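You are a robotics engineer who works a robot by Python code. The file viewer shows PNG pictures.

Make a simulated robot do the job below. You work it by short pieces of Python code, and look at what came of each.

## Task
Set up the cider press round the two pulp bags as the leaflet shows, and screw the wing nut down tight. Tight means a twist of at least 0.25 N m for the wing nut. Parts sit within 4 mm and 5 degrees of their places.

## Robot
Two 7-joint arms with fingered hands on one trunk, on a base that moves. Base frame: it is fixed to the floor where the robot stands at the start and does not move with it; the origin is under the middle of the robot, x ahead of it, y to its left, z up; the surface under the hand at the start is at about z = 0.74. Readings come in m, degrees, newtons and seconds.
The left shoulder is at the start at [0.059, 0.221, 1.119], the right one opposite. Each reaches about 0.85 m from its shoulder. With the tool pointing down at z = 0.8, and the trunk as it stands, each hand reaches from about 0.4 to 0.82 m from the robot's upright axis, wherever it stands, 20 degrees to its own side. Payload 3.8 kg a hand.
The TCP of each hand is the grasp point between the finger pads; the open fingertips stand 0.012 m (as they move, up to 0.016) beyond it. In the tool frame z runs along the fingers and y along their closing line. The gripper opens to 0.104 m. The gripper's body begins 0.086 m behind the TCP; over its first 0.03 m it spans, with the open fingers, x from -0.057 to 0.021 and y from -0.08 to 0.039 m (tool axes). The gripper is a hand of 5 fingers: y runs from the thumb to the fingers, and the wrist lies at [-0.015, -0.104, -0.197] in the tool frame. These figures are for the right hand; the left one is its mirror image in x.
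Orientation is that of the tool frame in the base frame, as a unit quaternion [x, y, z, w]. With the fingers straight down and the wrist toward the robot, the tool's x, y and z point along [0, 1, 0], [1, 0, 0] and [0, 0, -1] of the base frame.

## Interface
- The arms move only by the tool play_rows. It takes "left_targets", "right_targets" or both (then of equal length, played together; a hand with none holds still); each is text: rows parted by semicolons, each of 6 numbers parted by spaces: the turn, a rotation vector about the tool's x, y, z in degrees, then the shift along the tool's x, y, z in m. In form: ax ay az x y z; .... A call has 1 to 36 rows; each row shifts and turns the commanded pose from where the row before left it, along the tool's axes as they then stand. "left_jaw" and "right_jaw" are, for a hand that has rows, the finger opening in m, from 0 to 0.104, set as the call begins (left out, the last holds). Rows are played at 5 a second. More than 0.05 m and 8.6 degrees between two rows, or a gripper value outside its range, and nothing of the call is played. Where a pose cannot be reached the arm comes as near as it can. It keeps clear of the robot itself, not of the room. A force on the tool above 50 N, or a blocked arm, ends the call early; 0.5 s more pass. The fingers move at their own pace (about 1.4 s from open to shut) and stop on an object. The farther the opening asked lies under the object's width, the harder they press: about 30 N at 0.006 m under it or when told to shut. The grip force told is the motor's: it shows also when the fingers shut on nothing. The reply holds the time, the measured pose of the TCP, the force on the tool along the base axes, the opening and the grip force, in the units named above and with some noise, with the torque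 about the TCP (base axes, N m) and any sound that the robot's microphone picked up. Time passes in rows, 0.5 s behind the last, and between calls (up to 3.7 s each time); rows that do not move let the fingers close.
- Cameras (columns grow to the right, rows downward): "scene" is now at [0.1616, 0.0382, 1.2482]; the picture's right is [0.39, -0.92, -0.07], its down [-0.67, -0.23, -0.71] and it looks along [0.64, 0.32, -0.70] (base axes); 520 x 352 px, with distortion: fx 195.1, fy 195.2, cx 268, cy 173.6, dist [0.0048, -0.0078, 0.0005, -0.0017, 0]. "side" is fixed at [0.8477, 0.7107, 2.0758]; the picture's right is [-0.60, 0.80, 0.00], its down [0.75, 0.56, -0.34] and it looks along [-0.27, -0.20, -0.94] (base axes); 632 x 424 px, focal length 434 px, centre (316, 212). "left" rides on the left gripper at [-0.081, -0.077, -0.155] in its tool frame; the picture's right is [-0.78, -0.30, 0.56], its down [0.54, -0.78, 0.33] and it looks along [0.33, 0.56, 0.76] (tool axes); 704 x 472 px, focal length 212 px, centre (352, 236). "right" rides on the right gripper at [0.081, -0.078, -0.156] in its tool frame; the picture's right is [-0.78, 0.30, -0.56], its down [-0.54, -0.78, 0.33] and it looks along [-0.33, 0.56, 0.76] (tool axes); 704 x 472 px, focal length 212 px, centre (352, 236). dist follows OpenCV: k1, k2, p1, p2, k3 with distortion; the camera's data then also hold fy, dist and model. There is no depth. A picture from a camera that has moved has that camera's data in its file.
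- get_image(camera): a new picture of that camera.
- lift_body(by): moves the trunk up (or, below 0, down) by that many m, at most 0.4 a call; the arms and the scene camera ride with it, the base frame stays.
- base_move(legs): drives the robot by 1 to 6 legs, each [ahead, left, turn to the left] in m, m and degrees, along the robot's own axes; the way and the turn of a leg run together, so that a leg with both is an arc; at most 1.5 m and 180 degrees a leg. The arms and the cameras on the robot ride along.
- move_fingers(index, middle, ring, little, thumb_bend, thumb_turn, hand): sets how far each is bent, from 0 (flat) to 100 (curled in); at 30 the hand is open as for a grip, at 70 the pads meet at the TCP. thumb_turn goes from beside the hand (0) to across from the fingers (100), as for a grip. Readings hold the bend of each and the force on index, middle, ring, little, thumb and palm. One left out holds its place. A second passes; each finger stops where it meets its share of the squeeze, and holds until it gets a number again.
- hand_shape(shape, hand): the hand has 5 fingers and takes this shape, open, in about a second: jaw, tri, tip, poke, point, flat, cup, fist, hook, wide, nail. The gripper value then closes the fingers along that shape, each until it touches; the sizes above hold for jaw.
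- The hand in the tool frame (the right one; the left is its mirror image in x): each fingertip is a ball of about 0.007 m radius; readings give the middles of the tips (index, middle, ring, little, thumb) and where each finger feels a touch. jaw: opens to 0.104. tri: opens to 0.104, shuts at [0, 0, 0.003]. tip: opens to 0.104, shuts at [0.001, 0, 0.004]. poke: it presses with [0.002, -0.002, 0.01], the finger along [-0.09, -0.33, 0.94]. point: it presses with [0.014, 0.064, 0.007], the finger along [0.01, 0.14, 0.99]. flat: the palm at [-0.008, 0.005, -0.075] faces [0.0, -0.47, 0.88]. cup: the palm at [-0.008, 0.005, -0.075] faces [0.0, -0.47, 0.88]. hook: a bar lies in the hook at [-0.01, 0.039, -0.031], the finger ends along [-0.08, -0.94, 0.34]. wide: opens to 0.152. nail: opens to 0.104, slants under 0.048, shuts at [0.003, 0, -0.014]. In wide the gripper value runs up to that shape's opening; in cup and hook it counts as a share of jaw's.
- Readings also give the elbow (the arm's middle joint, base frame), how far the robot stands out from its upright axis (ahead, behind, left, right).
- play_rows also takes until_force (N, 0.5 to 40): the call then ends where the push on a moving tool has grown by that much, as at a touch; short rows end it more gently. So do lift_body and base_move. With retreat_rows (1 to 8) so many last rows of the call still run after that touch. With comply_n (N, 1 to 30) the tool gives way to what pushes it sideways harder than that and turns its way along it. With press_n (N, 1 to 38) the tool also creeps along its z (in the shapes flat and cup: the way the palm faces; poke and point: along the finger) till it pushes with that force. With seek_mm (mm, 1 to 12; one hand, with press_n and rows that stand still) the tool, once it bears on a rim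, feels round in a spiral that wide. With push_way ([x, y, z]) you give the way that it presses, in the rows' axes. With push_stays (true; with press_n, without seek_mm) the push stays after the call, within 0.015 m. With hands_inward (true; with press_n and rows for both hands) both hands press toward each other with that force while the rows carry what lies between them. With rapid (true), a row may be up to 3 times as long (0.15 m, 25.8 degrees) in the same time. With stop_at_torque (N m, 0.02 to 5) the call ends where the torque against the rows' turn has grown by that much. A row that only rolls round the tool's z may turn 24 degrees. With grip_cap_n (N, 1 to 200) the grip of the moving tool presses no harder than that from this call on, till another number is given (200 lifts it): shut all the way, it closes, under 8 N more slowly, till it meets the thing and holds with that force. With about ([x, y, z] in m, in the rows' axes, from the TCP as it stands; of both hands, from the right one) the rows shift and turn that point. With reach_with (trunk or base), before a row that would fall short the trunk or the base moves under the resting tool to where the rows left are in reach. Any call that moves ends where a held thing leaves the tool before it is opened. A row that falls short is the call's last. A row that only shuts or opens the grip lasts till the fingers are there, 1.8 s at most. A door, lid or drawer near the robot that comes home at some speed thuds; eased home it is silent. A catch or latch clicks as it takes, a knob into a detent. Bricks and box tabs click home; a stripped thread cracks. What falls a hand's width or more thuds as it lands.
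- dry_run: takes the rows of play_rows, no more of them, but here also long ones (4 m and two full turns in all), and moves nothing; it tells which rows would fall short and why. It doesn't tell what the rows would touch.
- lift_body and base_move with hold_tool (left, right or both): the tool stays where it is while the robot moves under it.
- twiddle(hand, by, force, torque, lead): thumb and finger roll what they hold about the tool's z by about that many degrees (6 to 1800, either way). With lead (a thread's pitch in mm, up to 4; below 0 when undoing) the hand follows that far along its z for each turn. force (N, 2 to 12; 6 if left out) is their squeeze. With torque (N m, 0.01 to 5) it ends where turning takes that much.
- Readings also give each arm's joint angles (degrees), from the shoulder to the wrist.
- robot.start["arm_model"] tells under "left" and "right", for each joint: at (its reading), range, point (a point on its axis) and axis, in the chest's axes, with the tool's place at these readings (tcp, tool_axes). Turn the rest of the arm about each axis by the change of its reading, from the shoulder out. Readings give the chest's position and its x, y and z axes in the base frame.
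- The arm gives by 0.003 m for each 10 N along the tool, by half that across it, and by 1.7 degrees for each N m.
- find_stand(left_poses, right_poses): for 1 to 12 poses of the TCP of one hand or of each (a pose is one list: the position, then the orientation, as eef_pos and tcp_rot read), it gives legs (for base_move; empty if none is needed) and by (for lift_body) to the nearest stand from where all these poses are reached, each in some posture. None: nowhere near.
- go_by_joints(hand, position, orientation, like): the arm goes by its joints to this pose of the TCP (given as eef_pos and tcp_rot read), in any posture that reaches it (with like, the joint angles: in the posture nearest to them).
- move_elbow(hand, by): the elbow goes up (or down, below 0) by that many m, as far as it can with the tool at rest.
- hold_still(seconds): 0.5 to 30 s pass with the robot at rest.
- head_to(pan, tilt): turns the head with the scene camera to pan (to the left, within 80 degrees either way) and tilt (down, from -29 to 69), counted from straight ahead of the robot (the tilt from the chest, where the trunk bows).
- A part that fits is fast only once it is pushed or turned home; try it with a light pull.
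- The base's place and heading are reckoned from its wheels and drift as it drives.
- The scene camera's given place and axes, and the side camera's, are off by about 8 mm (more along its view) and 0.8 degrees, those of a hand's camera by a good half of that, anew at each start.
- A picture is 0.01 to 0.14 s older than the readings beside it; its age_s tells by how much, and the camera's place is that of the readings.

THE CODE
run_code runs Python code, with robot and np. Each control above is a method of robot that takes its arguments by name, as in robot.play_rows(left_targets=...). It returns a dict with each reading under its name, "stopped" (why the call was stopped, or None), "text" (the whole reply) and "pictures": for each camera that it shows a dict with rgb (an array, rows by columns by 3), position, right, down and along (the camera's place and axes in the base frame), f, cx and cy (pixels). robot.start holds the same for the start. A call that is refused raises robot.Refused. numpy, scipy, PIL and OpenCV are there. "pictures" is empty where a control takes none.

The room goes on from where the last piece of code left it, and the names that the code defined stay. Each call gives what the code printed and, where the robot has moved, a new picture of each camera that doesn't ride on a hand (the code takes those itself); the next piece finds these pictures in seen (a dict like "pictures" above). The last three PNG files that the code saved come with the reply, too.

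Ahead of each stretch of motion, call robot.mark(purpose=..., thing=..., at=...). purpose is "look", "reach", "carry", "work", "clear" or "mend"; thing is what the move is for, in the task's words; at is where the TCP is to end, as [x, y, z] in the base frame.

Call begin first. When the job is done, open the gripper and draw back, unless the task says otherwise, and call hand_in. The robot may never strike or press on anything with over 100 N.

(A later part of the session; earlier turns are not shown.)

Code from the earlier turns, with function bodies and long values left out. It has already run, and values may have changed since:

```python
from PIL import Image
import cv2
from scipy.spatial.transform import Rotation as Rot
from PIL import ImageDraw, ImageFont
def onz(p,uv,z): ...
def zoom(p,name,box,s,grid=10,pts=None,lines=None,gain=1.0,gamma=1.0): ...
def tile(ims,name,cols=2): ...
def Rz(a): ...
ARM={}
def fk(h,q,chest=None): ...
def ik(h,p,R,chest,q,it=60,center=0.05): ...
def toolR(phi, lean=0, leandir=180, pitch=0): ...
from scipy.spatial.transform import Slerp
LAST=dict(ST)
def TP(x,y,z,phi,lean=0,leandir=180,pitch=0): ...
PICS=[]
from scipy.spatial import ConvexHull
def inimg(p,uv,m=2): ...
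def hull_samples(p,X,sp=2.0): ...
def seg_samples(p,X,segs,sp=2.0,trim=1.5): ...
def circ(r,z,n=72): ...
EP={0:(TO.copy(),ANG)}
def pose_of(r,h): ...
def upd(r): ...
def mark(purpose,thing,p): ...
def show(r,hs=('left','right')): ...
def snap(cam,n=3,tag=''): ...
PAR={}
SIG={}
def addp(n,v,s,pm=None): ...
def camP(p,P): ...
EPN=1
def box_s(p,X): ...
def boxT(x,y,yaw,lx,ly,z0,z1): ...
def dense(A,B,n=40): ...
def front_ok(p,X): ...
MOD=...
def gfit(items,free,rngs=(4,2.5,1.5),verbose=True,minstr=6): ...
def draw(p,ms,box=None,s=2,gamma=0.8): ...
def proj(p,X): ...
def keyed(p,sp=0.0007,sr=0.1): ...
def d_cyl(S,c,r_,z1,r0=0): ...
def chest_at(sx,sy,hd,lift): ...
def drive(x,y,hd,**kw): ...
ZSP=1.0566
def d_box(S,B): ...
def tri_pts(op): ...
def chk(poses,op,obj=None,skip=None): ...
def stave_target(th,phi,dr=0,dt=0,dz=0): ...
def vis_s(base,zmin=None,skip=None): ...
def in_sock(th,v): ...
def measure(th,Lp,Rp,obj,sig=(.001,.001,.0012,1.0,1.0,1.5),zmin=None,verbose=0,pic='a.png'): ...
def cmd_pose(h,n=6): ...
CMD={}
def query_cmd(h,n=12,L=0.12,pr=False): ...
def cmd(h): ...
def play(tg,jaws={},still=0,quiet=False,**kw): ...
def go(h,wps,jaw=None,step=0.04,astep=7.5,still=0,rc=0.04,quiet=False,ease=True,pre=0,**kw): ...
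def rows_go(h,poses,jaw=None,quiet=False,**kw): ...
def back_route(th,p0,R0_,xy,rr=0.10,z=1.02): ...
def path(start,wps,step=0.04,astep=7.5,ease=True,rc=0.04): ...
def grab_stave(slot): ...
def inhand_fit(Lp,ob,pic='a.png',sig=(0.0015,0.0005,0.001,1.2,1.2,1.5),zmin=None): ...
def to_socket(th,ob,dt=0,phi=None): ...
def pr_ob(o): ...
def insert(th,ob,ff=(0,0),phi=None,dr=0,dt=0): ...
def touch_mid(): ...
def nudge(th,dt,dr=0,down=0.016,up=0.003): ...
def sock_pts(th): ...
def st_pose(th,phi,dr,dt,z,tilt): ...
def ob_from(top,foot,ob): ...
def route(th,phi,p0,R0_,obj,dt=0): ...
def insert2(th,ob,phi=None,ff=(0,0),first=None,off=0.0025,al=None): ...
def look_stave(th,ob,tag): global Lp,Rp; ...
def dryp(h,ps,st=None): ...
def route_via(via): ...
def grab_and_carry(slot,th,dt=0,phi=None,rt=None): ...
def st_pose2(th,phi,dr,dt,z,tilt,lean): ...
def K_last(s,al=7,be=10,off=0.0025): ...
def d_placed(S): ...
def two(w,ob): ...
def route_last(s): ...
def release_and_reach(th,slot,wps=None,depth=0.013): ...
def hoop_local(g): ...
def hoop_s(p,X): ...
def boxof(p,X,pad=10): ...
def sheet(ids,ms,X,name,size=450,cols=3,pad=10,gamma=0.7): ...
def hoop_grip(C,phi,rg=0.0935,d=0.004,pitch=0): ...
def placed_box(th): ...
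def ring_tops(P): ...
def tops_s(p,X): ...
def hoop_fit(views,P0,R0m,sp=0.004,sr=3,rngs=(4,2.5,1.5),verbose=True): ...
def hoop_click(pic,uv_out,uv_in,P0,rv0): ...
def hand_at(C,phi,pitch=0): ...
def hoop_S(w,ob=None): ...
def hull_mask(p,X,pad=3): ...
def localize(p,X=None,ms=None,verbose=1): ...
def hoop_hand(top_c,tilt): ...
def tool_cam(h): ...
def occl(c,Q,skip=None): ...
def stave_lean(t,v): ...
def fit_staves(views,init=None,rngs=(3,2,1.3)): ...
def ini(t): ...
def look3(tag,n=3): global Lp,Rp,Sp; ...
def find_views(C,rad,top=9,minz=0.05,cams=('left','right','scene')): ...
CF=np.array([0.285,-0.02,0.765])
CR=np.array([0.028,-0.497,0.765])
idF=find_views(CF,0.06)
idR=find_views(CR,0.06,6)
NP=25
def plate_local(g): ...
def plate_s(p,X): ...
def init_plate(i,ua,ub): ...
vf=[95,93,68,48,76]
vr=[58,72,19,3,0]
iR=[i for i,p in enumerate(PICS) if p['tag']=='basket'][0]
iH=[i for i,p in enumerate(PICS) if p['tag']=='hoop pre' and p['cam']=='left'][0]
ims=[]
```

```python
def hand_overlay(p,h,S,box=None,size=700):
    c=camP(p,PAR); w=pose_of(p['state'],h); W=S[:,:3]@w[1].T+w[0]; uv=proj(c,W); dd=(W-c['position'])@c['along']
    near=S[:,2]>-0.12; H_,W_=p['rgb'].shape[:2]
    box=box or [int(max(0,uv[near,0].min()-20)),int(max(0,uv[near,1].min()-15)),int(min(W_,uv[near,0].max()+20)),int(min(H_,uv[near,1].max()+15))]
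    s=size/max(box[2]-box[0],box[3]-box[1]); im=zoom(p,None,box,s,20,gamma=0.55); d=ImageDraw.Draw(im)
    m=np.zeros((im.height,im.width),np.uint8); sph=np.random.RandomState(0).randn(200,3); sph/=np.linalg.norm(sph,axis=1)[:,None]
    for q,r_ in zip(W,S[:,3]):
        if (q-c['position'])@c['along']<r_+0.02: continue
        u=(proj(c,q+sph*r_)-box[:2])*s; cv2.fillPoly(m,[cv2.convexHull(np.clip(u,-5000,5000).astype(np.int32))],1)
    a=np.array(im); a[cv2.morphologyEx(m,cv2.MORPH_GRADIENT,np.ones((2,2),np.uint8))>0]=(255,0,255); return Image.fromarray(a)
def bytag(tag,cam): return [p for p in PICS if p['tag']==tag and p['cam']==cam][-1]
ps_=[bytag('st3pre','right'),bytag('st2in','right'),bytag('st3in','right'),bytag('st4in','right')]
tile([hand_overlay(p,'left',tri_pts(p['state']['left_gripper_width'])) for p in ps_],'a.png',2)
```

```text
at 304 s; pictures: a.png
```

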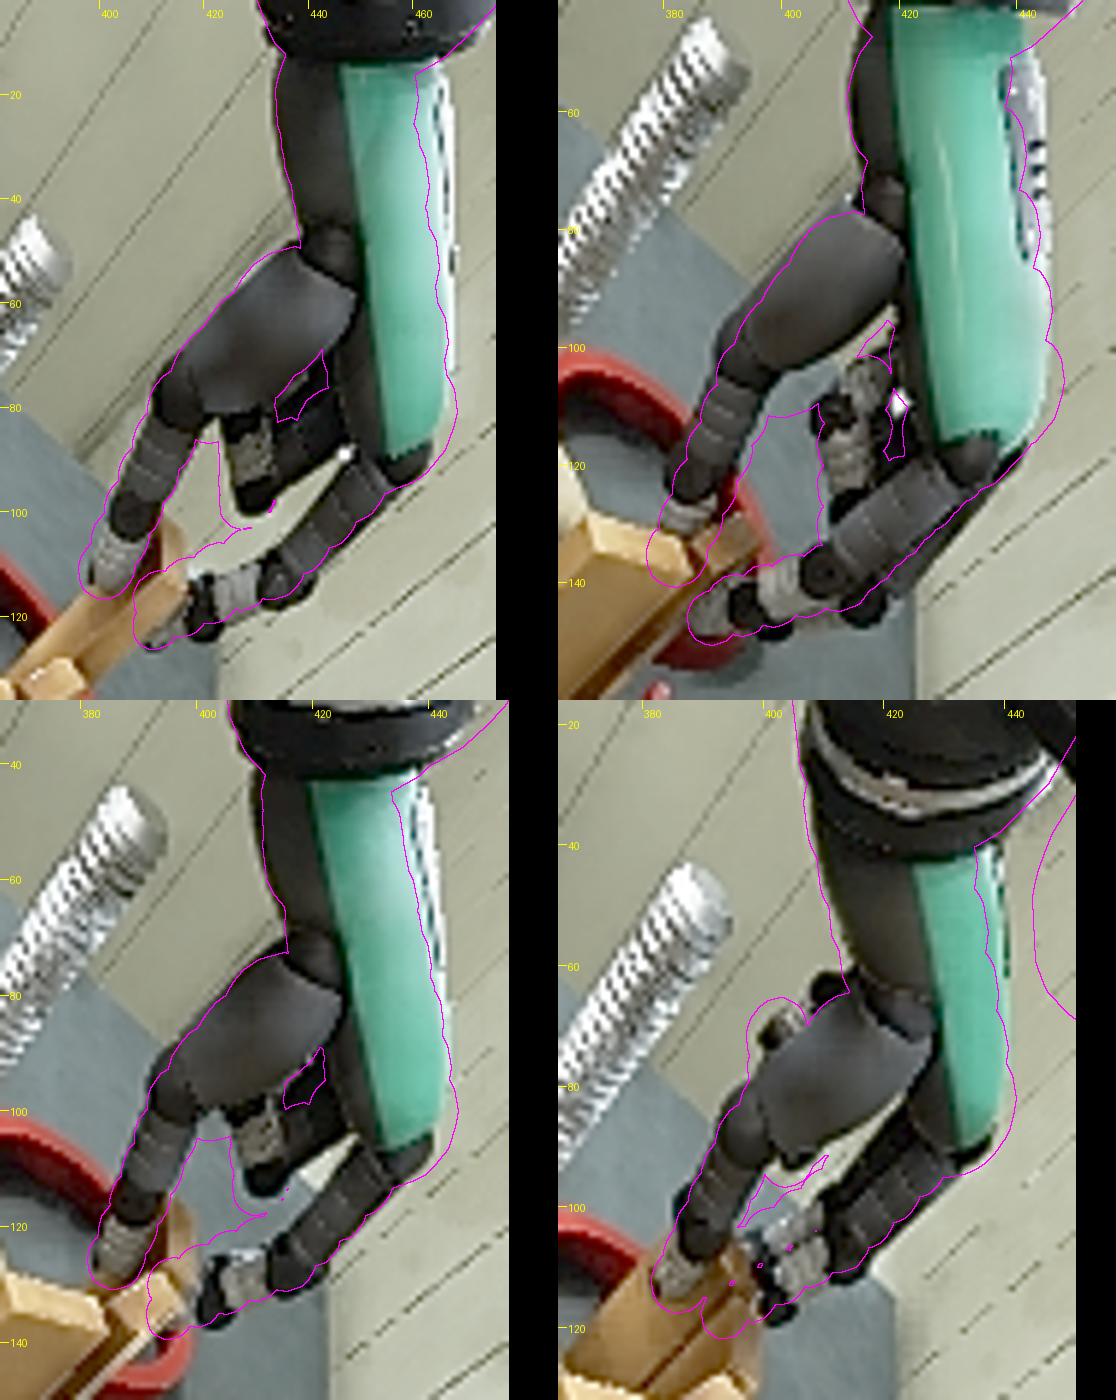

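```python
def hand_S(h,tf,tt,tri=True):
    """tf: finger tip y (+), tt: thumb tip y (positive number); right-hand spheres"""
    S=[]; xs=((0.0085,0),(-0.0095,0)) if tri else ((0.006,0),(-0.011,0),(-0.028,-0.004),(-0.043,-0.018))
    for x,dz in xs:
        k=(x,0.027+0.42*tf,-0.036+dz*0.5); dip=(x,0.55*tf+0.45*k[1]+0.002,-0.012+dz)
        S+=[np.r_[q,0.007] for q in dense((x,tf,0.0035+dz),dip,4)]+[np.r_[q,0.008] for q in dense(dip,k,5)]+[np.r_[q,0.009] for q in dense(k,(x,0.028,-0.075),7)]
    if tri:
        for x in(-0.026,-0.039): S+=[np.r_[q,0.008] for q in np.vstack([dense((x,0.028,-0.075),(x,0.008,-0.037),5),dense((x,0.008,-0.037),(x,-0.008,-0.06),4)])]
    k=(0,-0.026-0.36*tt,-0.046)
    S+=[np.r_[q,rr] for q,rr in zip(dense((0,-tt,0.003),k,10),np.linspace(0.0072,0.009,10))]+[np.r_[q,0.015] for q in dense((0.002,k[1]+0.004,-0.058),(0.006,-0.027,-0.08),4)]
    for x in(0.008,-0.016,-0.042): S+=[np.r_[q,0.016] for q in dense((x,0.021,-0.083),(-0.015+(x+0.016)*0.6,-0.045,-0.118),8)]
    S+=[np.r_[q,0.034] for q in dense((-0.015,-0.066,-0.146),(-0.015,-0.104,-0.197),3)]
    S+=[np.r_[0.083,-0.083,-0.165,0.022],np.r_[0.05,-0.08,-0.175,0.01],np.r_[-0.015,-0.104,-0.197,0.05]]
    S=np.array(S)
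    if h=='left': S[:,0]*=-1
    return S
def d_ring(S,r0,r1,z0,z1):
    r_=np.hypot(S[:,0],S[:,1]); a=np.maximum(r0-r_,r_-r1); b=np.maximum(z0-S[:,2],S[:,2]-z1)
    return np.where((a<0)&(b<0),np.maximum(a,b),np.hypot(np.maximum(a,0),np.maximum(b,0)))-S[:,3]
def d_basket(S): return np.minimum(d_ring(S,0.0817,0.107,0.81,0.9793),d_ring(S,0.0844,0.107,0.95,0.9833))
def toW(S,w): return np.c_[S[:,:3]@w[1].T+w[0],S[:,3]]
ZB=0.916
def plate_hand(x,phi,pit,rol,dep):
    R=toolR(phi); R=R@Rot.from_euler('xy',[pit,rol],degrees=True).as_matrix()
    return np.array([x,-0.0435,ZB+0.0386-dep])-R@[0,0,0.003],R
def score(h,x,phi,pit,rol,dep,ops=(0.0233,0.031),up=0):
    w=plate_hand(x,phi,pit,rol,dep); w=(w[0]+[0,0,up],w[1]); out=[]
    for op in ops:
        t=op/2/np.cos(np.radians(pit))+0.0055; S=toW(hand_S(h,t,t+0.001),w)
        Ss=np.vstack([S+[0,0,dz,0] for dz in(0,0.015,0.03,0.06,0.09)])
        out.append([d_cyl(Ss,(0,0),0.0102,ZSP).min(),d_basket(Ss).min(),(S[:,2]-S[:,3]).min()-up-ZB-0.0168])
    return np.min(out,0)
res=[]
for phi in(90,-90):
  for x in np.arange(-0.036,0.037,0.004):
    for pit in range(-24,25,4):
      for rol in range(-30,31,6):
        s=score('right',x,phi,pit,rol,0.008); res.append((min(s[0],s[1],s[2]+0.003),phi,round(x,3),pit,rol,(s*1e3).round(1)))
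res.sort(key=lambda a:-a[0])
for a in res[:8]: print(a)
for pit in(0,4,8,12,16):
    print(pit,[a for a in res if abs(a[3])==pit][:2])
```

```text
(np.float64(8.982997573700122e-06), 90, np.float64(0.024), 8, 6, array([0. , 0. , 2.4]))
(np.float64(-0.0001759404498920744), 90, np.float64(0.028), 20, 6, array([ 2.1, -0.2, -2.1]))
(np.float64(-0.00043623160712927354), 90, np.float64(0.02), 8, 12, array([-0.4, -0.4,  1.5]))
(np.float64(-0.0006429976965746272), 90, np.float64(0.032), 24, 0, array([-0.6, -0. , -2.8]))
(np.float64(-0.0007353275933669945), 90, np.float64(0.028), 24, 6, array([ 2.6,  0.7, -3.7]))
(np.float64(-0.0007585869628196178), -90, np.float64(-0.016), -24, 12, array([-0.8,  1.4, -2.7]))
(np.float64(-0.0008186391245864275), -90, np.float64(-0.012), -20, 18, array([-0.3, -0.8, -0.9]))
(np.float64(-0.0008799750202244001), -90, np.float64(-0.016), -20, 12, array([-0.9,  0.2, -1.1]))
0 [(np.float64(-0.0036017435863696327), 90, np.float64(0.016), 0, 12, array([-1.6, -3.6,  4.3])), (np.float64(-0.0036017435863696465), 90, np.float64(-0.016), 0, -12, array([-2.6, -3.6,  4.5]))]
4 [(np.float64(-0.0027056940219771205), 90, np.float64(0.024), 4, 6, array([ 0.8, -2.7,  3.9])), (np.float64(-0.002711977726025624), 90, np.float64(0.02), 4, 12, array([ 0.7, -2.7,  2.9]))]
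8 [(np.float64(8.982997573700122e-06), 90, np.float64(0.024), 8, 6, array([0. , 0. , 2.4])), (np.float64(-0.00043623160712927354), 90, np.float64(0.02), 8, 12, array([-0.4, -0.4,  1.5]))]
12 [(np.float64(-0.0012962408644651112), 90, np.float64(0.024), 12, 6, array([-1.3,  1.6,  0.9])), (np.float64(-0.0014610712149044879), 90, np.float64(0.02), 12, 12, array([-1.5,  0.4,  0. ]))]
16 [(np.float64(-0.0011004109173612595), 90, np.float64(0.028), 16, 6, array([ 1.9, -1.1, -0.6])), (np.float64(-0.0015978926424596515), -90, np.float64(-0.016), -16, 12, array([-0.6, -1.6,  0.5]))]
at 304 s; pictures: none, as the robot has not moved
```

```python
from scipy.optimize import differential_evolution, minimize
def score2(v,up,phi=90,asym=0,dop=0.007,h='right'):
    x,pit,rol,dep,yaw=v
    R=toolR(phi+yaw)@Rot.from_euler('xy',[pit,rol],degrees=True).as_matrix()
    p=np.array([x,-0.0435,ZB+0.0386-dep+up])-R@[0,-asym,0.003]; out=[]
    for op in (0.0233,0.0233+dop):
        t=op/2/np.cos(np.radians(pit))/np.cos(np.radians(yaw))+0.0055; S=toW(hand_S(h,t-asym,t+asym+0.001),(p,R))
        Ss=np.vstack([S+[0,0,dz,0] for dz in(0,0.012,0.025,0.05,0.09)])
        out.append([d_cyl(Ss,(0,0),0.0102,ZSP).min(),d_basket(Ss).min(),(S[:,2]-S[:,3]).min()-up-ZB-0.0168])
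    return np.min(out,0)
for up in(0,0.008,0.014,0.02):
  for asym in(0,0.01,0.02):
    for pm in(0.1,10):
        best=None
        for x in np.arange(0.012,0.037,0.002):
            for rol in (0,4,8,12,16):
                for pit in ((0,) if pm<1 else (5,10)):
                    s=score2((x,pit,rol,0.008,0),up,asym=asym); sc=min(s[0],s[1],s[2]+0.003)
                    if best is None or sc>best[0]: best=(sc,round(x,3),pit,rol,(s*1e3).round(1))
        print('up',up,'asym',asym,best[1:])
```

```text
up 0 asym 0 (np.float64(0.012), 0, 16, array([-2.7, -3.1,  3.7]))
up 0 asym 0 (np.float64(0.024), 10, 8, array([ 0.9, -0. ,  1.4]))
up 0 asym 0.01 (np.float64(0.022), 0, 8, array([-0.1, -0.6,  5. ]))
up 0 asym 0.01 (np.float64(0.026), 10, 8, array([2.3, 1.5, 1.4]))
up 0 asym 0.02 (np.float64(0.026), 0, 8, array([3.1, 1.7, 5. ]))
up 0 asym 0.02 (np.float64(0.026), 5, 8, array([2.2, 2.8, 3.2]))
up 0.008 asym 0 (np.float64(0.014), 0, 16, array([-1.1, -1.4,  3.7]))
up 0.008 asym 0 (np.float64(0.022), 10, 12, array([1. , 1. , 0.8]))
up 0.008 asym 0.01 (np.float64(0.02), 0, 12, array([0.3, 0.7, 4.3]))
up 0.008 asym 0.01 (np.float64(0.026), 10, 8, array([2.3, 3.2, 1.4]))
up 0.008 asym 0.02 (np.float64(0.026), 0, 8, array([3.1, 2.4, 5. ]))
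up 0.008 asym 0.02 (np.float64(0.028), 5, 8, array([4.2, 3.2, 3.2]))
up 0.014 asym 0 (np.float64(0.016), 0, 16, array([0.3, 0.1, 3.7]))
up 0.014 asym 0 (np.float64(0.024), 10, 12, array([2.8, 2.1, 0.8]))
up 0.014 asym 0.01 (np.float64(0.02), 0, 16, array([1.5, 1.4, 3.7]))
up 0.014 asym 0.01 (np.float64(0.026), 10, 12, array([3.3, 3.1, 0.8]))
up 0.014 asym 0.02 (np.float64(0.026), 0, 8, array([3.1, 3. , 5. ]))
up 0.014 asym 0.02 (np.float64(0.028), 5, 8, array([4.2, 3.5, 3.2]))
up 0.02 asym 0 (np.float64(0.018), 0, 16, array([1.6, 1.6, 3.7]))
up 0.02 asym 0 (np.float64(0.026), 10, 8, array([2.9, 2.8, 1.4]))
up 0.02 asym 0.01 (np.float64(0.022), 0, 16, array([3.1, 2.2, 3.7]))
up 0.02 asym 0.01 (np.float64(0.026), 10, 12, array([3.3, 3.6, 0.8]))
up 0.02 asym 0.02 (np.float64(0.024), 0, 16, array([3.6, 3.4, 3.7]))
up 0.02 asym 0.02 (np.float64(0.026), 5, 16, array([4.3, 3.6, 2. ]))
at 304 s; pictures: none, as the robot has not moved
```

```python
BOXES=[placed_box(t) for t in range(0,360,30)]
def d_basket2(S):
    r_=np.hypot(S[:,0],S[:,1]); k=(r_+S[:,3]>0.06)&(S[:,2]-S[:,3]<1.0); d=d_ring(S,0.0844,0.107,0.9793,0.9833).min()
    if k.any():
        a=np.degrees(np.arctan2(S[k,1],S[k,0])); ts=set((np.round(a/30).astype(int)%12).tolist())|set((np.floor(a/30).astype(int)%12).tolist())|set((np.ceil(a/30).astype(int)%12).tolist())
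        d=min([d]+[d_box(S[k],BOXES[t]).min() for t in ts])
    return d
def score3(x,pit,rol,dep=0.008,up=0,h='right'):
    R=toolR(90)@Rot.from_euler('xy',[pit,rol],degrees=True).as_matrix()
    p=np.array([x,-0.0435,ZB+0.0386-dep+up])-R@[0,0,0.003]; out=[]; t=0.0233/2/np.cos(np.radians(pit))+0.0052
    for a,b in((t,t+0.001),(t+0.006,t+0.002)):
        S=toW(hand_S(h,a,b),(p,R)); Ss=np.vstack([S+[0,0,dz,0] for dz in(0,0.012,0.025,0.05,0.09)])
        out.append([d_cyl(Ss,(0,0),0.0102,ZSP).min(),d_basket2(Ss),(S[:,2]-S[:,3]).min()-up-ZB-0.0168])
    return (np.min(out,0)*1e3).round(1)
for up in(0,0.01):
  for pit in(0,4,8,12):
    print(up,pit,[(x,rol,score3(x,pit,rol,up=up).tolist()) for x,rol in((0.020,14),(0.023,10),(0.026,10),(0.029,6))])
```

```text
0 0 [(0.02, 14, [1.6, -4.1, 4.0]), (0.023, 10, [3.1, -3.2, 4.7]), (0.026, 10, [5.6, -5.8, 4.7]), (0.029, 6, [6.4, -4.9, 5.3])]
0 4 [(0.02, 14, [0.6, -2.9, 2.5]), (0.023, 10, [2.1, -1.8, 3.1]), (0.026, 10, [4.7, -4.4, 3.1]), (0.029, 6, [5.5, -4.0, 3.7])]
0 8 [(0.02, 14, [-0.4, -2.1, 0.9]), (0.023, 10, [1.2, -0.6, 1.5]), (0.026, 10, [3.9, -3.0, 1.5]), (0.029, 6, [4.9, -3.2, 2.1])]
0 12 [(0.02, 14, [-1.5, -0.9, -0.6]), (0.023, 10, [0.3, 0.6, -0.1]), (0.026, 10, [3.1, -2.0, -0.1]), (0.029, 6, [3.6, -2.0, 0.5])]
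0.01 0 [(0.02, 14, [1.6, 0.5, 4.0]), (0.023, 10, [3.1, 0.2, 4.7]), (0.026, 10, [5.6, -1.0, 4.7]), (0.029, 6, [6.4, -1.3, 5.3])]
0.01 4 [(0.02, 14, [0.6, 1.4, 2.5]), (0.023, 10, [2.1, 2.2, 3.1]), (0.026, 10, [4.7, -0.0, 3.1]), (0.029, 6, [5.5, 0.0, 3.7])]
0.01 8 [(0.02, 14, [-0.4, 2.2, 0.9]), (0.023, 10, [1.2, 2.9, 1.5]), (0.026, 10, [3.9, 0.5, 1.5]), (0.029, 6, [4.9, 1.6, 2.1])]
0.01 12 [(0.02, 14, [-1.5, 3.0, -0.6]), (0.023, 10, [0.3, 3.7, -0.1]), (0.026, 10, [3.1, 1.1, -0.1]), (0.029, 6, [3.6, 2.0, 0.5])]
at 304 s; pictures: none, as the robot has not moved
```

```python
PIT,ROL,GX=4,8,0.023
def plate_grip(org,yaw,z0,pit=PIT,rol=ROL,gx=GX,dep=0.008):
    R=toolR(90+yaw)@Rot.from_euler('xy',[pit,rol],degrees=True).as_matrix()
    return np.r_[org[:2],z0]+Rz(yaw)@[gx,-0.0435,0.0386-dep]-R@[0,0,0.003],R
pf,pr_=PAR['pf'],PAR['pr']
TASK={'pf':plate_grip(pf,pf[2],0.7397),'pr':plate_grip(pr_,pr_[2],0.7397),
 'Rhi':plate_grip([0,0],0,1.0),'Rlo':plate_grip([0,0],0,0.926),'Lhi':plate_grip([0,0],180,1.0),'Llo':plate_grip([0,0],180,0.926),
 'B':TP(0.2321,-0.1519,0.772,21.2),'A':TP(0.0161,-0.3288,0.772,0),'disc':TP(-0.147,-0.307,0.762,0),'top':TP(0,0,1.10,0)}
qr=np.radians(LAST['right_joint angles']); a_=ARM['right']; print(np.degrees(a_['lo']),np.degrees(a_['hi']))
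SEED={k:None for k in TASK}
def best_ik(h,w,CH,seeds):
    best=None
    for s in seeds:
        q,e,m_=ik(h,*w,CH,np.radians(s),it=40)
        j4=np.degrees(q[3]); sc=min(m_,j4-15) if e<0.002 else -e*1000
        if np.degrees(q[5])>5: sc=min(sc,-1)
        if best is None or sc>best[0]: best=(sc,np.degrees(q).round())
    return best
seeds=[[55,35,-40,55,85,-85,-70],[50,40,-50,80,20,-70,60],[45,50,-50,80,50,-50,20]]
for stand in[(-0.485,-0.11,20),(-0.485,-0.2,20),(-0.485,-0.2,30),(-0.485,-0.28,30),(-0.485,-0.15,10)]:
    print(stand)
    for k,w in TASK.items():
        print('  %-5s'%k,[int(best_ik('right',w,chest_at(*stand,l),seeds)[0]) for l in(-0.15,-0.1,-0.05,0,0.05,0.1,0.15,0.23)])
```

```text
[ -66.  -23. -147.    2. -164. -115. -172.] [170. 147. 147. 144. 164. 115. 172.]
(-0.485, -0.11, 20)
  pf    [-32, -45, -77, -108, -136, -159, -192, -238]
  pr    [16, 22, 24, 23, 24, 14, -18, -65]
  Rhi   [15, 20, 24, 28, 32, 35, 39, 45]
  Rlo   [21, 25, 29, 33, 37, 40, 44, 51]
  Lhi   [-56, -24, -29, -50, -44, -49, -48, -52]
  Llo   [-5, -34, -25, -25, -32, -43, -48, -5]
  B     [37, 43, 50, 58, 49, 31, 4, -57]
  A     [-62, -29, 3, 12, 20, 31, 40, 59]
  disc  [-220, -249, -303, -140, -10, 10, 20, 39]
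  top   [1, 7, 12, 16, 17, 16, 15, 16]
(-0.485, -0.2, 20)
  pf    [-57, -80, -101, -123, -168, -198, -225, -267]
  pr    [24, 29, 30, 30, 31, 31, 19, -34]
  Rhi   [18, 22, 26, 30, 33, 36, 40, 45]
  Rlo   [23, 28, 31, 35, 38, 41, 45, 41]
  Lhi   [-271, -158, -126, -100, -68, -54, -69, -140]
  Llo   [-114, -85, -73, -77, -53, -64, -113, -98]
  B     [33, 39, 47, 52, 38, 13, -26, -67]
  A     [-80, -38, 2, 12, 21, 31, 41, 60]
  disc  [-285, -379, -440, -99, 0, 12, 22, 41]
  top   [3, 9, 13, 16, 16, 15, 14, 16]
(-0.485, -0.2, 30)
  pf    [-25, -39, -71, -97, -119, -165, -152, -236]
  pr    [22, 30, 29, 28, 37, 40, 33, -18]
  Rhi   [16, 21, 26, 30, 34, 37, 41, 48]
  Rlo   [22, 27, 31, 35, 39, 43, 47, 54]
  Lhi   [-141, -99, -71, -57, -52, -58, -59, -30]
  Llo   [-47, -41, -29, -29, -37, -54, -51, -13]
  B     [34, 41, 48, 55, 54, 38, 19, -40]
  A     [-136, -106, -30, 6, 15, 25, 35, 53]
  disc  [-260, -332, -389, -163, -27, 8, 19, 38]
  top   [0, 5, 10, 14, 14, 13, 12, 12]
(-0.485, -0.28, 30)
  pf    [-46, -76, -103, -134, -160, -201, -225, -268]
  pr    [29, 31, 32, 35, 44, 44, 43, 3]
  Rhi   [18, 23, 27, 31, 35, 38, 42, 46]
  Rlo   [24, 28, 32, 36, 40, 43, 47, 40]
  Lhi   [-201, -182, -150, -121, -99, -83, -84, -106]
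  Llo   [-194, -138, -111, -104, -81, -81, -104, -113]
  B     [31, 37, 44, 53, 41, 19, -18, -63]
  A     [-108, -65, 0, 9, 18, 29, 38, 57]
  disc  [-304, -410, -189, -66, 2, 13, 24, 43]
  top   [1, 7, 11, 13, 13, 12, 12, 15]
(-0.485, -0.15, 10)
  pf    [-79, -101, -121, -129, -184, -213, -242, -282]
  pr    [8, 14, 18, 21, 22, -4, -26, -68]
  Rhi   [17, 22, 25, 29, 32, 35, 38, 38]
  Rlo   [23, 27, 30, 33, 36, 39, 39, 33]
  Lhi   [-180, -107, -72, -53, -37, -37, -51, -83]
  Llo   [-73, -68, -67, -44, -33, -50, -96, -223]
  B     [35, 42, 48, 43, 25, -24, -65, -87]
  A     [-20, 1, 8, 18, 27, 37, 47, 62]
  disc  [-294, -367, -363, -73, 3, 14, 24, 43]
  top   [5, 11, 15, 18, 18, 18, 17, 20]
at 304 s; pictures: none, as the robot has not moved
```

```python
def score4(x,pit,rol,dep=0.008,up=0,asym=0,yaw=0,h='right'):
    # right place, phi=-90: thumb inside
    R=toolR(-90+yaw)@Rot.from_euler('xy',[pit,rol],degrees=True).as_matrix()
    p=np.array([x,-0.0435,ZB+0.0386-dep+up])-R@[0,asym,0.003]; out=[]; t=0.0233/2/np.cos(np.radians(pit))+0.0052
    for a,b in((t,t+0.001),(t+0.001,t+0.007)):
        S=toW(hand_S(h,a+asym,b-asym),(p,R)); Ss=np.vstack([S+[0,0,dz,0] for dz in(0,0.008,0.016,0.025,0.05,0.09)])
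        out.append([d_cyl(Ss,(0,0),0.0102,ZSP).min(),d_basket2(Ss),(S[:,2]-S[:,3]).min()-up-ZB-0.0168])
    return (np.min(out,0)*1e3).round(1)
for up in(0,0.01,0.016,0.022):
  for asym in(0,0.012):
    o=[]
    for pit in(0,-5,-10,-15):
        best=None
        for x in np.arange(-0.026,-0.005,0.002):
            for rol in(8,12,16,20,24):
                s=score4(x,pit,rol,up=up,asym=asym); sc=min(s[0],s[1],s[2]+2)
                if best is None or sc>best[0]: best=(sc,round(float(x),3),rol,s.tolist())
        o.append((pit,)+best[1:])
    print(up,asym,o)
```

```text
0 0 [(0, -0.008, 8, [-5.8, -5.8, 5.0]), (-5, -0.01, 12, [-3.7, -3.7, 4.6]), (-10, -0.014, 12, [-1.6, -1.8, 2.5]), (-15, -0.016, 12, [-0.5, -1.0, 0.5])]
0 0.012 [(0, -0.008, 16, [-1.7, -2.3, 3.7]), (-5, -0.012, 16, [0.7, -0.7, 4.6]), (-10, -0.018, 12, [2.2, 0.8, 2.5]), (-15, -0.018, 12, [2.1, 2.8, 0.5])]
0.01 0 [(0, -0.008, 12, [-2.5, -2.3, 4.3]), (-5, -0.006, 20, [-0.1, -0.8, 4.5]), (-10, -0.012, 16, [0.1, 0.1, 2.6]), (-15, -0.014, 16, [1.0, 0.9, 0.6])]
0.01 0.012 [(0, -0.008, 20, [1.0, 0.5, 3.1]), (-5, -0.01, 20, [0.9, 1.4, 4.5]), (-10, -0.014, 16, [1.8, 2.7, 2.6]), (-15, -0.016, 16, [2.4, 3.3, 0.6])]
0.016 0 [(0, -0.006, 16, [-0.6, -0.9, 3.7]), (-5, -0.008, 20, [1.4, 0.3, 4.5]), (-10, -0.01, 20, [1.1, 1.5, 2.7]), (-15, -0.012, 20, [1.2, 2.1, 0.7])]
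0.016 0.012 [(0, -0.01, 20, [2.6, 1.3, 3.1]), (-5, -0.014, 16, [2.7, 1.8, 4.6]), (-10, -0.014, 20, [2.8, 2.7, 2.7]), (-15, -0.016, 20, [3.2, 2.9, 0.7])]
0.022 0 [(0, -0.008, 16, [1.1, 0.7, 3.7]), (-5, -0.01, 20, [2.8, 1.5, 4.5]), (-10, -0.012, 20, [2.8, 2.2, 2.7]), (-15, -0.014, 20, [2.9, 3.3, 0.7])]
0.022 0.012 [(0, -0.01, 20, [2.6, 3.0, 3.1]), (-5, -0.014, 16, [2.7, 2.9, 4.6]), (-10, -0.016, 16, [3.7, 3.6, 2.6]), (-15, -0.016, 24, [3.7, 3.4, 0.9])]
at 304 s; pictures: none, as the robot has not moved
```

```python
for up in(0.004,0.01,0.016,0.022):
  for asym in(0,0.012):
    o=[]
    for pit in(0,-5,-10,-15):
        best=None
        for x in np.arange(0.002,0.023,0.002):
            for rol in(-8,-12,-16,-20,-25,-30):
                s=score4(x,pit,rol,up=up,asym=asym); sc=min(s[0],s[1],s[2]+2)
                if best is None or sc>best[0]: best=(sc,round(float(x),3),rol,s.tolist())
        o.append((pit,)+best[1:])
    print(up,asym,o)
```

```text
0.004 0 [(0, 0.004, -12, [-4.1, -3.7, 4.5]), (-5, 0.004, -25, [-3.7, -4.4, 4.1]), (-10, 0.004, -30, [-1.5, -2.7, 3.0]), (-15, 0.008, -30, [-0.5, -1.5, 1.2])]
0.004 0.012 [(0, 0.004, -25, [-2.9, -2.0, 2.8]), (-5, 0.004, -30, [-1.7, -1.2, 3.4]), (-10, 0.014, -30, [-2.2, -2.2, 3.0]), (-15, 0.02, -30, [-2.1, -2.4, 1.2])]
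0.01 0 [(0, 0.01, -8, [-1.0, -1.3, 5.1]), (-5, 0.004, -25, [-0.4, -1.2, 4.1]), (-10, 0.006, -30, [-0.2, -1.0, 3.0]), (-15, 0.008, -30, [-0.5, 0.3, 1.2])]
0.01 0.012 [(0, 0.006, -25, [0.7, -0.2, 2.8]), (-5, 0.008, -30, [0.5, -0.0, 3.4]), (-10, 0.016, -30, [-0.9, -1.5, 3.0]), (-15, 0.02, -30, [-2.1, -1.4, 1.2])]
0.016 0 [(0, 0.008, -12, [0.7, -0.1, 4.5]), (-5, 0.01, -16, [1.8, 1.0, 4.6]), (-10, 0.008, -25, [0.6, 1.6, 2.8]), (-15, 0.01, -30, [1.0, 1.2, 1.2])]
0.016 0.012 [(0, 0.01, -20, [2.6, 1.8, 3.4]), (-5, 0.01, -30, [1.1, 1.0, 3.4]), (-10, 0.016, -30, [-0.9, -0.1, 3.0]), (-15, 0.022, -30, [-0.3, -1.3, 1.2])]
0.022 0 [(0, 0.01, -12, [2.3, 1.3, 4.5]), (-5, 0.01, -20, [2.8, 2.1, 4.6]), (-10, 0.014, -16, [3.1, 2.9, 2.6]), (-15, 0.012, -30, [2.5, 2.1, 1.2])]
0.022 0.012 [(0, 0.012, -16, [3.1, 3.1, 4.0]), (-5, 0.012, -30, [1.9, 2.1, 3.4]), (-10, 0.018, -30, [0.5, 0.3, 3.0]), (-15, 0.022, -30, [-0.3, -0.2, 1.2])]
at 304 s; pictures: none, as the robot has not moved
```

```python
def pgrip(org,yaw,z0,cfg):
    """cfg=(phi offset, gx, pit, rol, dep) in the plate frame"""
    ph,gx,pit,rol,dep=cfg; R=toolR(ph+yaw)@Rot.from_euler('xy',[pit,rol],degrees=True).as_matrix()
    return np.r_[org[:2],z0]+Rz(yaw)@[gx,-0.0435,0.0386-dep]-R@[0,0,0.003],R
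cfgL=(-90,-0.011,-6,17,0.0065); cfgRf=(90,0.023,4,8,0.0065); cfgRt=(-90,0.011,-6,-17,0.0065); cfgRt2=(-90,-0.011,-8,19,0.0065)
print(pgrip([0,0],0,0.93,cfgL))
TL={'pf':pgrip(pf,pf[2],0.7397,cfgL),'Rhi':pgrip([0,0],0,1.0,cfgL),'Rlo':pgrip([0,0],0,0.935,cfgL),'Lhi':pgrip([0,0],180,1.0,cfgL),'Llo':pgrip([0,0],180,0.935,cfgL),'nut':TP(0.2,0.142,0.765,0),'nut-90':TP(0.2,0.142,0.765,-60)}
TR={'prf':pgrip(pr_,pr_[2],0.7397,cfgRf),'fRhi':pgrip([0,0],0,1.0,cfgRf),'prt':pgrip(pr_,pr_[2],0.7397,cfgRt),'tLhi':pgrip([0,0],180,1.0,cfgRt),'prt2':pgrip(pr_,pr_[2],0.7397,cfgRt2),'t2Lhi':pgrip([0,0],180,1.0,cfgRt2),
    'B':TASK['B'],'A':TASK['A'],'disc':TP(-0.147,-0.307,0.762,45),'blk':TP(0.03,0.02,1.04,0),'top':TP(0,0,1.10,60)}
seedsL=[[55,35,-50,65,85,-70,-60],[50,30,-60,80,20,-80,70],[45,50,-50,80,50,-50,20]]
seedsR=seeds+[[50,20,-50,80,10,-95,120]]
LF=(-0.1,-0.05,0,0.05,0.1,0.15,0.23)
for stand in[(-0.531,-0.044,-3),(-0.485,-0.05,0),(-0.485,-0.12,0),(-0.485,-0.2,0),(-0.485,-0.12,-12),(-0.485,-0.15,12)]:
    print(stand)
    for k,w in TL.items(): print('  L %-6s'%k,[int(best_ik('left',w,chest_at(*stand,l),seedsL)[0]) for l in LF])
    for k,w in TR.items(): print('  R %-6s'%k,[int(best_ik('right',w,chest_at(*stand,l),seedsR)[0]) for l in LF])
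```

```text
(array([-0.0119, -0.0432,  0.965 ]), array([[ 0.9563, -0.0306,  0.2908],
       [ 0.    , -0.9945, -0.1045],
       [ 0.2924,  0.1   , -0.9511]]))
(-0.531, -0.044, -3)
  L pf     [-28, -53, -96, -131, -143, -150, -240]
  L Rhi    [32, 38, 40, 41, 45, 47, 54]
  L Rlo    [34, 34, 37, 41, 47, 51, 57]
  L Lhi    [-56, -36, -28, -25, -29, -33, -5]
  L Llo    [-22, -15, -14, -16, -29, -22, -23]
  L nut    [42, 50, 39, 19, -33, -75, -94]
  L nut-90 [36, 17, -20, -57, -96, -131, -157]
  R prf    [-5, -27, -47, -77, -98, -124, -166]
  R fRhi   [15, 19, 22, 25, 28, 25, 6]
  R prt    [2, 7, 14, 23, -5, -31, -76]
  R tLhi   [37, 40, 41, 42, 42, 42, 39]
  R prt2   [20, 25, 32, 41, 47, 47, 7]
  R t2Lhi  [20, 22, 20, 17, -2, -12, -31]
  R B      [35, 16, -29, -73, -113, -102, -161]
  R A      [23, 30, 40, 49, 61, 57, 31]
  R disc   [2, 9, 18, 28, 38, 48, 60]
  R blk    [19, 21, 24, 26, 28, 28, 26]
  R top    [25, 30, 34, 38, 40, 41, 40]
(-0.485, -0.05, 0)
  L pf     [13, -21, -60, -86, -136, -167, -222]
  L Rhi    [33, 31, 31, 33, 36, 38, 45]
  L Rlo    [26, 26, 29, 32, 38, 42, 52]
  L Lhi    [-32, -17, -10, -7, -6, -6, -17]
  L Llo    [-12, -6, -3, -3, -5, -8, 0]
  L nut    [39, 47, 53, 40, 15, -31, -69]
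  L nut-90 [42, 39, 17, -22, -61, -96, -160]
  R prf    [6, 8, -9, -29, -62, -77, -121]
  R fRhi   [18, 22, 25, 28, 31, 35, 38]
  R prt    [0, 4, 9, 16, 24, 22, -35]
  R tLhi   [36, 40, 40, 41, 44, 47, 47]
  R prt2   [15, 22, 31, 39, 43, 50, 39]
  R t2Lhi  [25, 27, 30, 32, 30, 29, 23]
  R B      [47, 46, 33, 6, -47, -68, -97]
  R A      [11, 18, 27, 36, 47, 56, 51]
  R disc   [-73, 0, 9, 18, 28, 38, 57]
  R blk    [17, 20, 22, 22, 24, 26, 32]
  R top    [25, 29, 33, 37, 41, 45, 49]
(-0.485, -0.12, 0)
  L pf     [17, -16, -54, -88, -122, -149, -210]
  L Rhi    [31, 29, 29, 31, 34, 36, 43]
  L Rlo    [24, 24, 27, 30, 35, 40, 50]
  L Lhi    [-16, -7, -3, 0, 0, 0, -2]
  L Llo    [-6, -2, 0, 0, 0, 0, -12]
  L nut    [43, 51, 52, 38, 13, -34, -75]
  L nut-90 [39, 33, -3, -33, -65, -102, -163]
  R prf    [11, 14, 15, -8, -36, -60, -95]
  R fRhi   [21, 24, 27, 30, 31, 30, 27]
  R prt    [0, 1, 4, 9, 17, 26, -29]
  R tLhi   [31, 34, 36, 37, 37, 37, 35]
  R prt2   [10, 14, 25, 34, 35, 43, 44]
  R t2Lhi  [21, 22, 21, 20, 17, 15, -7]
  R B      [41, 37, 25, -13, -54, -93, -118]
  R A      [9, 16, 25, 34, 45, 55, 53]
  R disc   [-150, -53, 4, 14, 25, 35, 54]
  R blk    [17, 20, 22, 23, 22, 21, 20]
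  R top    [27, 31, 35, 36, 36, 37, 37]
(-0.485, -0.2, 0)
  L pf     [9, -23, -57, -89, -112, -153, -206]
  L Rhi    [27, 30, 30, 31, 35, 37, 44]
  L Rlo    [25, 25, 28, 31, 36, 41, 51]
  L Lhi    [-11, -5, -2, 0, 0, 1, 0]
  L Llo    [-5, -2, 0, 0, 1, 1, -5]
  L nut    [48, 56, 47, 31, -6, -35, -93]
  L nut-90 [34, 15, -24, -54, -77, -116, -175]
  R prf    [16, 19, 21, 21, -16, -39, -74]
  R fRhi   [17, 19, 18, 18, 15, 14, 5]
  R prt    [1, 2, 1, 4, 12, 22, -30]
  R tLhi   [18, 20, 21, 22, 22, 21, 19]
  R prt2   [-19, 11, 22, 30, 29, 37, 40]
  R t2Lhi  [5, 5, 3, -35, -14, -32, -71]
  R B      [29, 23, -4, -36, -90, -112, -126]
  R A      [11, 18, 27, 36, 47, 57, 48]
  R disc   [-144, -54, 4, 13, 24, 34, 53]
  R blk    [4, 5, 6, 5, 4, 4, 1]
  R top    [17, 19, 21, 22, 22, 23, 22]
(-0.485, -0.12, -12)
  L pf     [43, 28, -9, -40, -80, -111, -169]
  L Rhi    [23, 20, 19, 20, 23, 25, 32]
  L Rlo    [15, 14, 16, 20, 25, 29, 39]
  L Lhi    [-53, -9, -4, -2, 0, 0, 1]
  L Llo    [-9, -4, 0, 0, 0, 1, 0]
  L nut    [43, 51, 62, 55, 40, 22, -38]
  L nut-90 [43, 47, 35, 13, -30, -61, -89]
  R prf    [9, 10, -16, -44, -70, -93, -132]
  R fRhi   [11, 13, 12, 11, 8, 7, -29]
  R prt    [3, 2, 6, 14, 17, -17, -63]
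  R tLhi   [16, 18, 19, 21, 21, 21, 18]
  R prt2   [5, 16, 27, 34, 39, 45, 26]
  R t2Lhi  [-17, -11, -42, -84, -37, -58, -80]
  R B      [18, 9, -29, -69, -116, -140, -147]
  R A      [19, 26, 35, 45, 56, 53, 38]
  R disc   [-38, 3, 12, 22, 32, 42, 62]
  R blk    [5, 6, 7, 7, 6, 6, 4]
  R top    [15, 18, 19, 20, 21, 21, 21]
(-0.485, -0.15, 12)
  L pf     [-36, -67, -94, -129, -172, -199, -248]
  L Rhi    [30, 35, 40, 42, 46, 48, 55]
  L Rlo    [34, 35, 38, 42, 47, 52, 55]
  L Lhi    [-18, -9, -5, -3, -3, -4, -9]
  L Llo    [-6, -2, 0, 0, -3, -13, -3]
  L nut    [46, 46, 30, -3, -64, -65, -111]
  L nut-90 [16, -18, -43, -82, -120, -153, -154]
  R prf    [14, 18, 21, 23, 10, -21, -58]
  R fRhi   [21, 25, 29, 32, 35, 39, 42]
  R prt    [-32, -5, 2, 7, 12, 19, 9]
  R tLhi   [36, 41, 42, 43, 47, 47, 45]
  R prt2   [2, 9, 19, 29, 32, 38, 46]
  R t2Lhi  [29, 32, 35, 35, 33, 32, 26]
  R B      [43, 51, 46, 30, -8, -57, -77]
  R A      [0, 7, 16, 25, 36, 45, 63]
  R disc   [-214, -160, -27, 7, 18, 28, 47]
  R blk    [14, 17, 18, 19, 20, 22, 29]
  R top    [24, 29, 32, 36, 40, 44, 47]
at 304 s; pictures: none, as the robot has not moved
```

```python
print(SIG['ep2'],PAR['ep2'],EP)
def d_press(S): return np.minimum(np.minimum(d_cyl(S,(0,0),0.107,0.9835),d_cyl(S,(0,0),0.0105,ZSP)),d_cyl(S,(0,0),0.14,0.83))
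def arm_S(h,q,CH):
    pts=fk(h,q,CH)[2]; return np.vstack([np.c_[dense(pts[1],pts[3],6),np.full(6,0.06)],np.c_[dense(pts[3],pts[5],10),np.full(10,0.045)]])
for stand,l in(((-0.478,-0.075,-3),-0.1),((-0.478,-0.075,-6),-0.1),((-0.478,-0.06,-6),-0.08),((-0.47,-0.075,-6),-0.08)):
    CHs=chest_at(*stand,l); w=TL['pf']
    sc,q=best_ik('left',w,CHs,seedsL); q=np.radians(q)
    print(stand,l,round(sc),np.degrees(q),'el',fk('left',q,CHs)[2][3].round(2),'arm',d_press(arm_S('left',q,CHs)).min().round(3),'hand',d_press(toW(hand_S('left',0.03,0.03),w)).min().round(3))
    print('   ',{k:int(best_ik('right',TR[k],chest_at(*stand,0.0),seedsR)[0]) for k in('prt2','t2Lhi','B','A','disc','blk','top')})
```

```text
[0.01 0.01 1.5 ] [-0.0007  0.002   0.1427] {0: (array([0.5893, 0.4645, 0.    ]), np.float64(9.039230992101128)), 1: (array([0.59  , 0.4612, 0.    ]), np.float64(8.760798116976039)), 2: (array([0.5899, 0.4636, 0.    ]), np.float64(9.057310064840133))}
(-0.478, -0.075, -3) -0.1 31 [ 88.  18. -46.  46.  87. -73. -81.] el [-0.09  0.2   0.92] arm 0.014 hand 0.037
    {'prt2': 28, 't2Lhi': 25, 'B': 28, 'A': 27, 'disc': 7, 'blk': 22, 'top': 34}
(-0.478, -0.075, -6) -0.1 37 [ 85.  24. -45.  52.  87. -73. -78.] el [-0.08  0.21  0.91] arm 0.02 hand 0.037
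    {'prt2': 28, 't2Lhi': 20, 'B': 19, 'A': 29, 'disc': 9, 'blk': 24, 'top': 35}
(-0.478, -0.06, -6) -0.08 31 [ 84.  20. -45.  46.  86. -71. -82.] el [-0.09  0.2   0.93] arm 0.017 hand 0.037
    {'prt2': 29, 't2Lhi': 23, 'B': 21, 'A': 30, 'disc': 10, 'blk': 23, 'top': 35}
(-0.47, -0.075, -6) -0.08 36 [ 81.  23. -45.  51.  87. -71. -81.] el [-0.09  0.2   0.92] arm 0.015 hand 0.037
    {'prt2': 28, 't2Lhi': 22, 'B': 25, 'A': 27, 'disc': 8, 'blk': 23, 'top': 35}
at 304 s; pictures: none, as the robot has not moved
```

```python
def elbow_family(h,w,CH,q):
    out=[]
    for j3 in(-35,-45,-55,-65,-75):
        q1=q.copy(); 
        for it in range(12):
            q1[2]=np.radians(j3); q1,e,m_=ik(h,*w,CH,q1,it=6,center=0)
        out.append((int(np.degrees(q1[2])),round(float(fk(h,q1,CH)[2][3][2]),2),round(float(d_press(arm_S(h,q1,CH)).min()),3)))
    return out
for stand,l in(((-0.475,-0.045,-3),-0.1),((-0.475,-0.02,-3),-0.1),((-0.475,-0.045,-7),-0.1),((-0.475,0.0,-5),-0.1),((-0.475,-0.045,-3),-0.13)):
    CHs=chest_at(*stand,l); w=TL['pf']
    sc,q=best_ik('left',w,CHs,seedsL); q=np.radians(q)
    print(stand,l,round(sc),np.degrees(q),elbow_family('left',w,CHs,q))
    print('   ',{k:int(best_ik('right',TR[k],chest_at(*stand,0.0),seedsR)[0]) for k in('prt2','t2Lhi','B','A','disc','blk','top')})
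```

```text
(-0.475, -0.045, -3) -0.1 31 [ 88.  15. -47.  46.  86. -71. -78.] [(-35, 0.91, 0.015), (-45, 0.92, 0.022), (-54, 0.93, 0.027), (-64, 0.94, 0.032), (-74, 0.96, 0.035)]
    {'prt2': 31, 't2Lhi': 30, 'B': 32, 'A': 27, 'disc': 9, 'blk': 22, 'top': 34}
(-0.475, -0.02, -3) -0.1 29 [ 89.  12. -48.  44.  85. -70. -77.] [(-35, 0.91, 0.02), (-45, 0.92, 0.027), (-54, 0.93, 0.032), (-64, 0.94, 0.036), (-74, 0.96, 0.039)]
    {'prt2': 35, 't2Lhi': 29, 'B': 34, 'A': 29, 'disc': 11, 'blk': 22, 'top': 33}
(-0.475, -0.045, -7) -0.1 40 [ 85.  23. -46.  55.  86. -71. -75.] [(-35, 0.89, 0.023), (-45, 0.91, 0.031), (-54, 0.92, 0.037), (-64, 0.94, 0.042), (-74, 0.95, 0.044)]
    {'prt2': 31, 't2Lhi': 24, 'B': 22, 'A': 30, 'disc': 11, 'blk': 24, 'top': 34}
(-0.475, 0.0, -5) -0.1 32 [ 88.  14. -48.  47.  84. -69. -75.] [(-35, 0.9, 0.028), (-45, 0.91, 0.035), (-54, 0.93, 0.041), (-64, 0.94, 0.045), (-74, 0.96, 0.047)]
    {'prt2': 37, 't2Lhi': 27, 'B': 30, 'A': 31, 'disc': 15, 'blk': 23, 'top': 33}
(-0.475, -0.045, -3) -0.13 39 [ 92.  19. -48.  54.  86. -74. -72.] [(-35, 0.87, 0.024), (-45, 0.88, 0.032), (-54, 0.9, 0.039), (-64, 0.92, 0.043), (-74, 0.93, 0.045)]
    {'prt2': 31, 't2Lhi': 30, 'B': 32, 'A': 27, 'disc': 9, 'blk': 22, 'top': 34}
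at 304 s; pictures: none, as the robot has not moved
```

```python
st=cmd('left'); gpf=pgrip(pf,pf[2],0.7397,cfgL)
park=(np.array([0.075,0.15,1.09]),gpf[1])
wps=[(np.r_[st[0][:2],1.01],st[1],0.022),(np.array([0.005,0.125,1.05]),Slerp([0,1],Rot.from_matrix([st[1],gpf[1]]))(0.3).as_matrix()),park]
ps=path(st,wps,0.035,7,rc=0.02); print(dryp('left',ps),min(d_press(toW(hand_S('left',0.03,0.03),w)).min() for w in ps[2:]))
mark('clear','hoop',park[0])
r=rows_go('left',[st,st,st]+ps,jaw=0.042); assert not r['stopped']
mark('reach','half plate',gpf[0])
r=drive(-0.475,-0.005,-5); CMD.clear(); assert not r['stopped']
r=upd(robot.lift_body(by=-0.2,hold_tool='right')); CMD.clear(); show(r); print(r['chest position'],r['chest axes'])
Lp=snap('left',4,'ep3'); Rp=snap('right',4,'ep3'); Sp=snap('scene',3,'ep3')
print(EPN,[k for k in PAR if k.startswith('ep')])
tile([draw(Lp,['rim','tab','pf','ho','B'],None,1),draw(Rp,['rim','tab','pr','ho','A','leaf'],None,1),draw(Sp,['rim','tab','pr','ho','A','leaf'],None,1.3)],'a.png')
```

```text
every row is in reach 0.02850725027538304
left T [0.075  0.1494 1.0906] phi -92.9 z [ 0.289 -0.111 -0.951] F [ 0.5  0.  -0.6] M [-0.01  0.03 -0.02] w 0.0422 g 0.0
   q [66.7, 38.4, -31.8, 71.1, 90.7, -89.4, -73.5] ff [0.0, 0.1, 0.0, 0.1, 0.0, 0.0] bend [54.0, 54.0, 95.0, 96.0, 53.0, 100.0] elbow [-0.256  0.334  1.139]
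t 310.3 | left joints allow a turn about the tool's z of: [100.0, -230.0]
   err mm [ 0.  -0.6  0.6] deg [-0.07 -0.01  0.03]
left T [0.1367 0.1673 1.0907] phi -94.9 z [ 0.282 -0.12  -0.952] F [-0.1 -0.4  0.4] M [ 0.02  0.02 -0.02] w 0.0422 g 0.0
   q [66.6, 38.5, -31.8, 71.2, 90.6, -89.3, -73.4] ff [0.1, 0.0, 0.1, 0.0, 0.1, 0.0] bend [54.0, 54.0, 95.0, 96.0, 53.0, 100.0] elbow [-0.189  0.361  1.138]
right T [ 0.0646 -0.3198  1.0091] phi 77.7 z [ 0.004 -0.001 -1.   ] F [ 0.5 -0.3 -0.3] M [ 0.02 -0.    0.01] w 0.0665 g 0.0
   q [63.4, 39.4, -35.5, 64.8, 88.5, -94.8, -67.4] ff [0.0, 0.0, 0.1, 0.0, 0.0, 0.0] bend [45.0, 45.0, 45.0, 45.0, 45.0, 99.0] elbow [-0.267 -0.42   1.127]
t 312.0 | 
robot [-0.4742 -0.0042 -4.7573]
left T [0.1378 0.1679 0.8904] phi -94.7 z [ 0.285 -0.12  -0.951] F [-0.3 -0.1  0.1] M [-0.03  0.01  0.02] w 0.0422 g 0.1
   q [68.3, 40.1, -14.7, 92.5, 87.3, -97.6, -62.5] ff [0.1, 0.1, 0.0, 0.0, 0.0, 0.0] bend [54.0, 54.0, 95.0, 96.0, 53.0, 100.0] elbow [-0.149  0.37   0.877]
right T [ 0.0633 -0.3197  1.0106] phi 77.7 z [ 0.004 -0.001 -1.   ] F [ 0.4  0.2 -0.7] M [-0.03 -0.01  0.01] w 0.0665 g 0.0
   q [96.9, 42.0, -28.5, 75.3, 97.2, -115.2, -44.9] ff [0.1, 0.0, 0.0, 0.0, 0.0, 0.0] bend [45.0, 45.0, 45.0, 45.0, 45.0, 99.0] elbow [-0.181 -0.441  0.979]
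t 315.7 | 
[0.1867, 0.3869, 1.0132] [[0.9434, 0.0678, -0.3247], [-0.0716, 0.9974, 0.0], [0.3239, 0.0233, 0.9458]]
3 ['ep0', 'ep1', 'ep2', 'ep3']
at 316 s; pictures: scene, side, a.png
```

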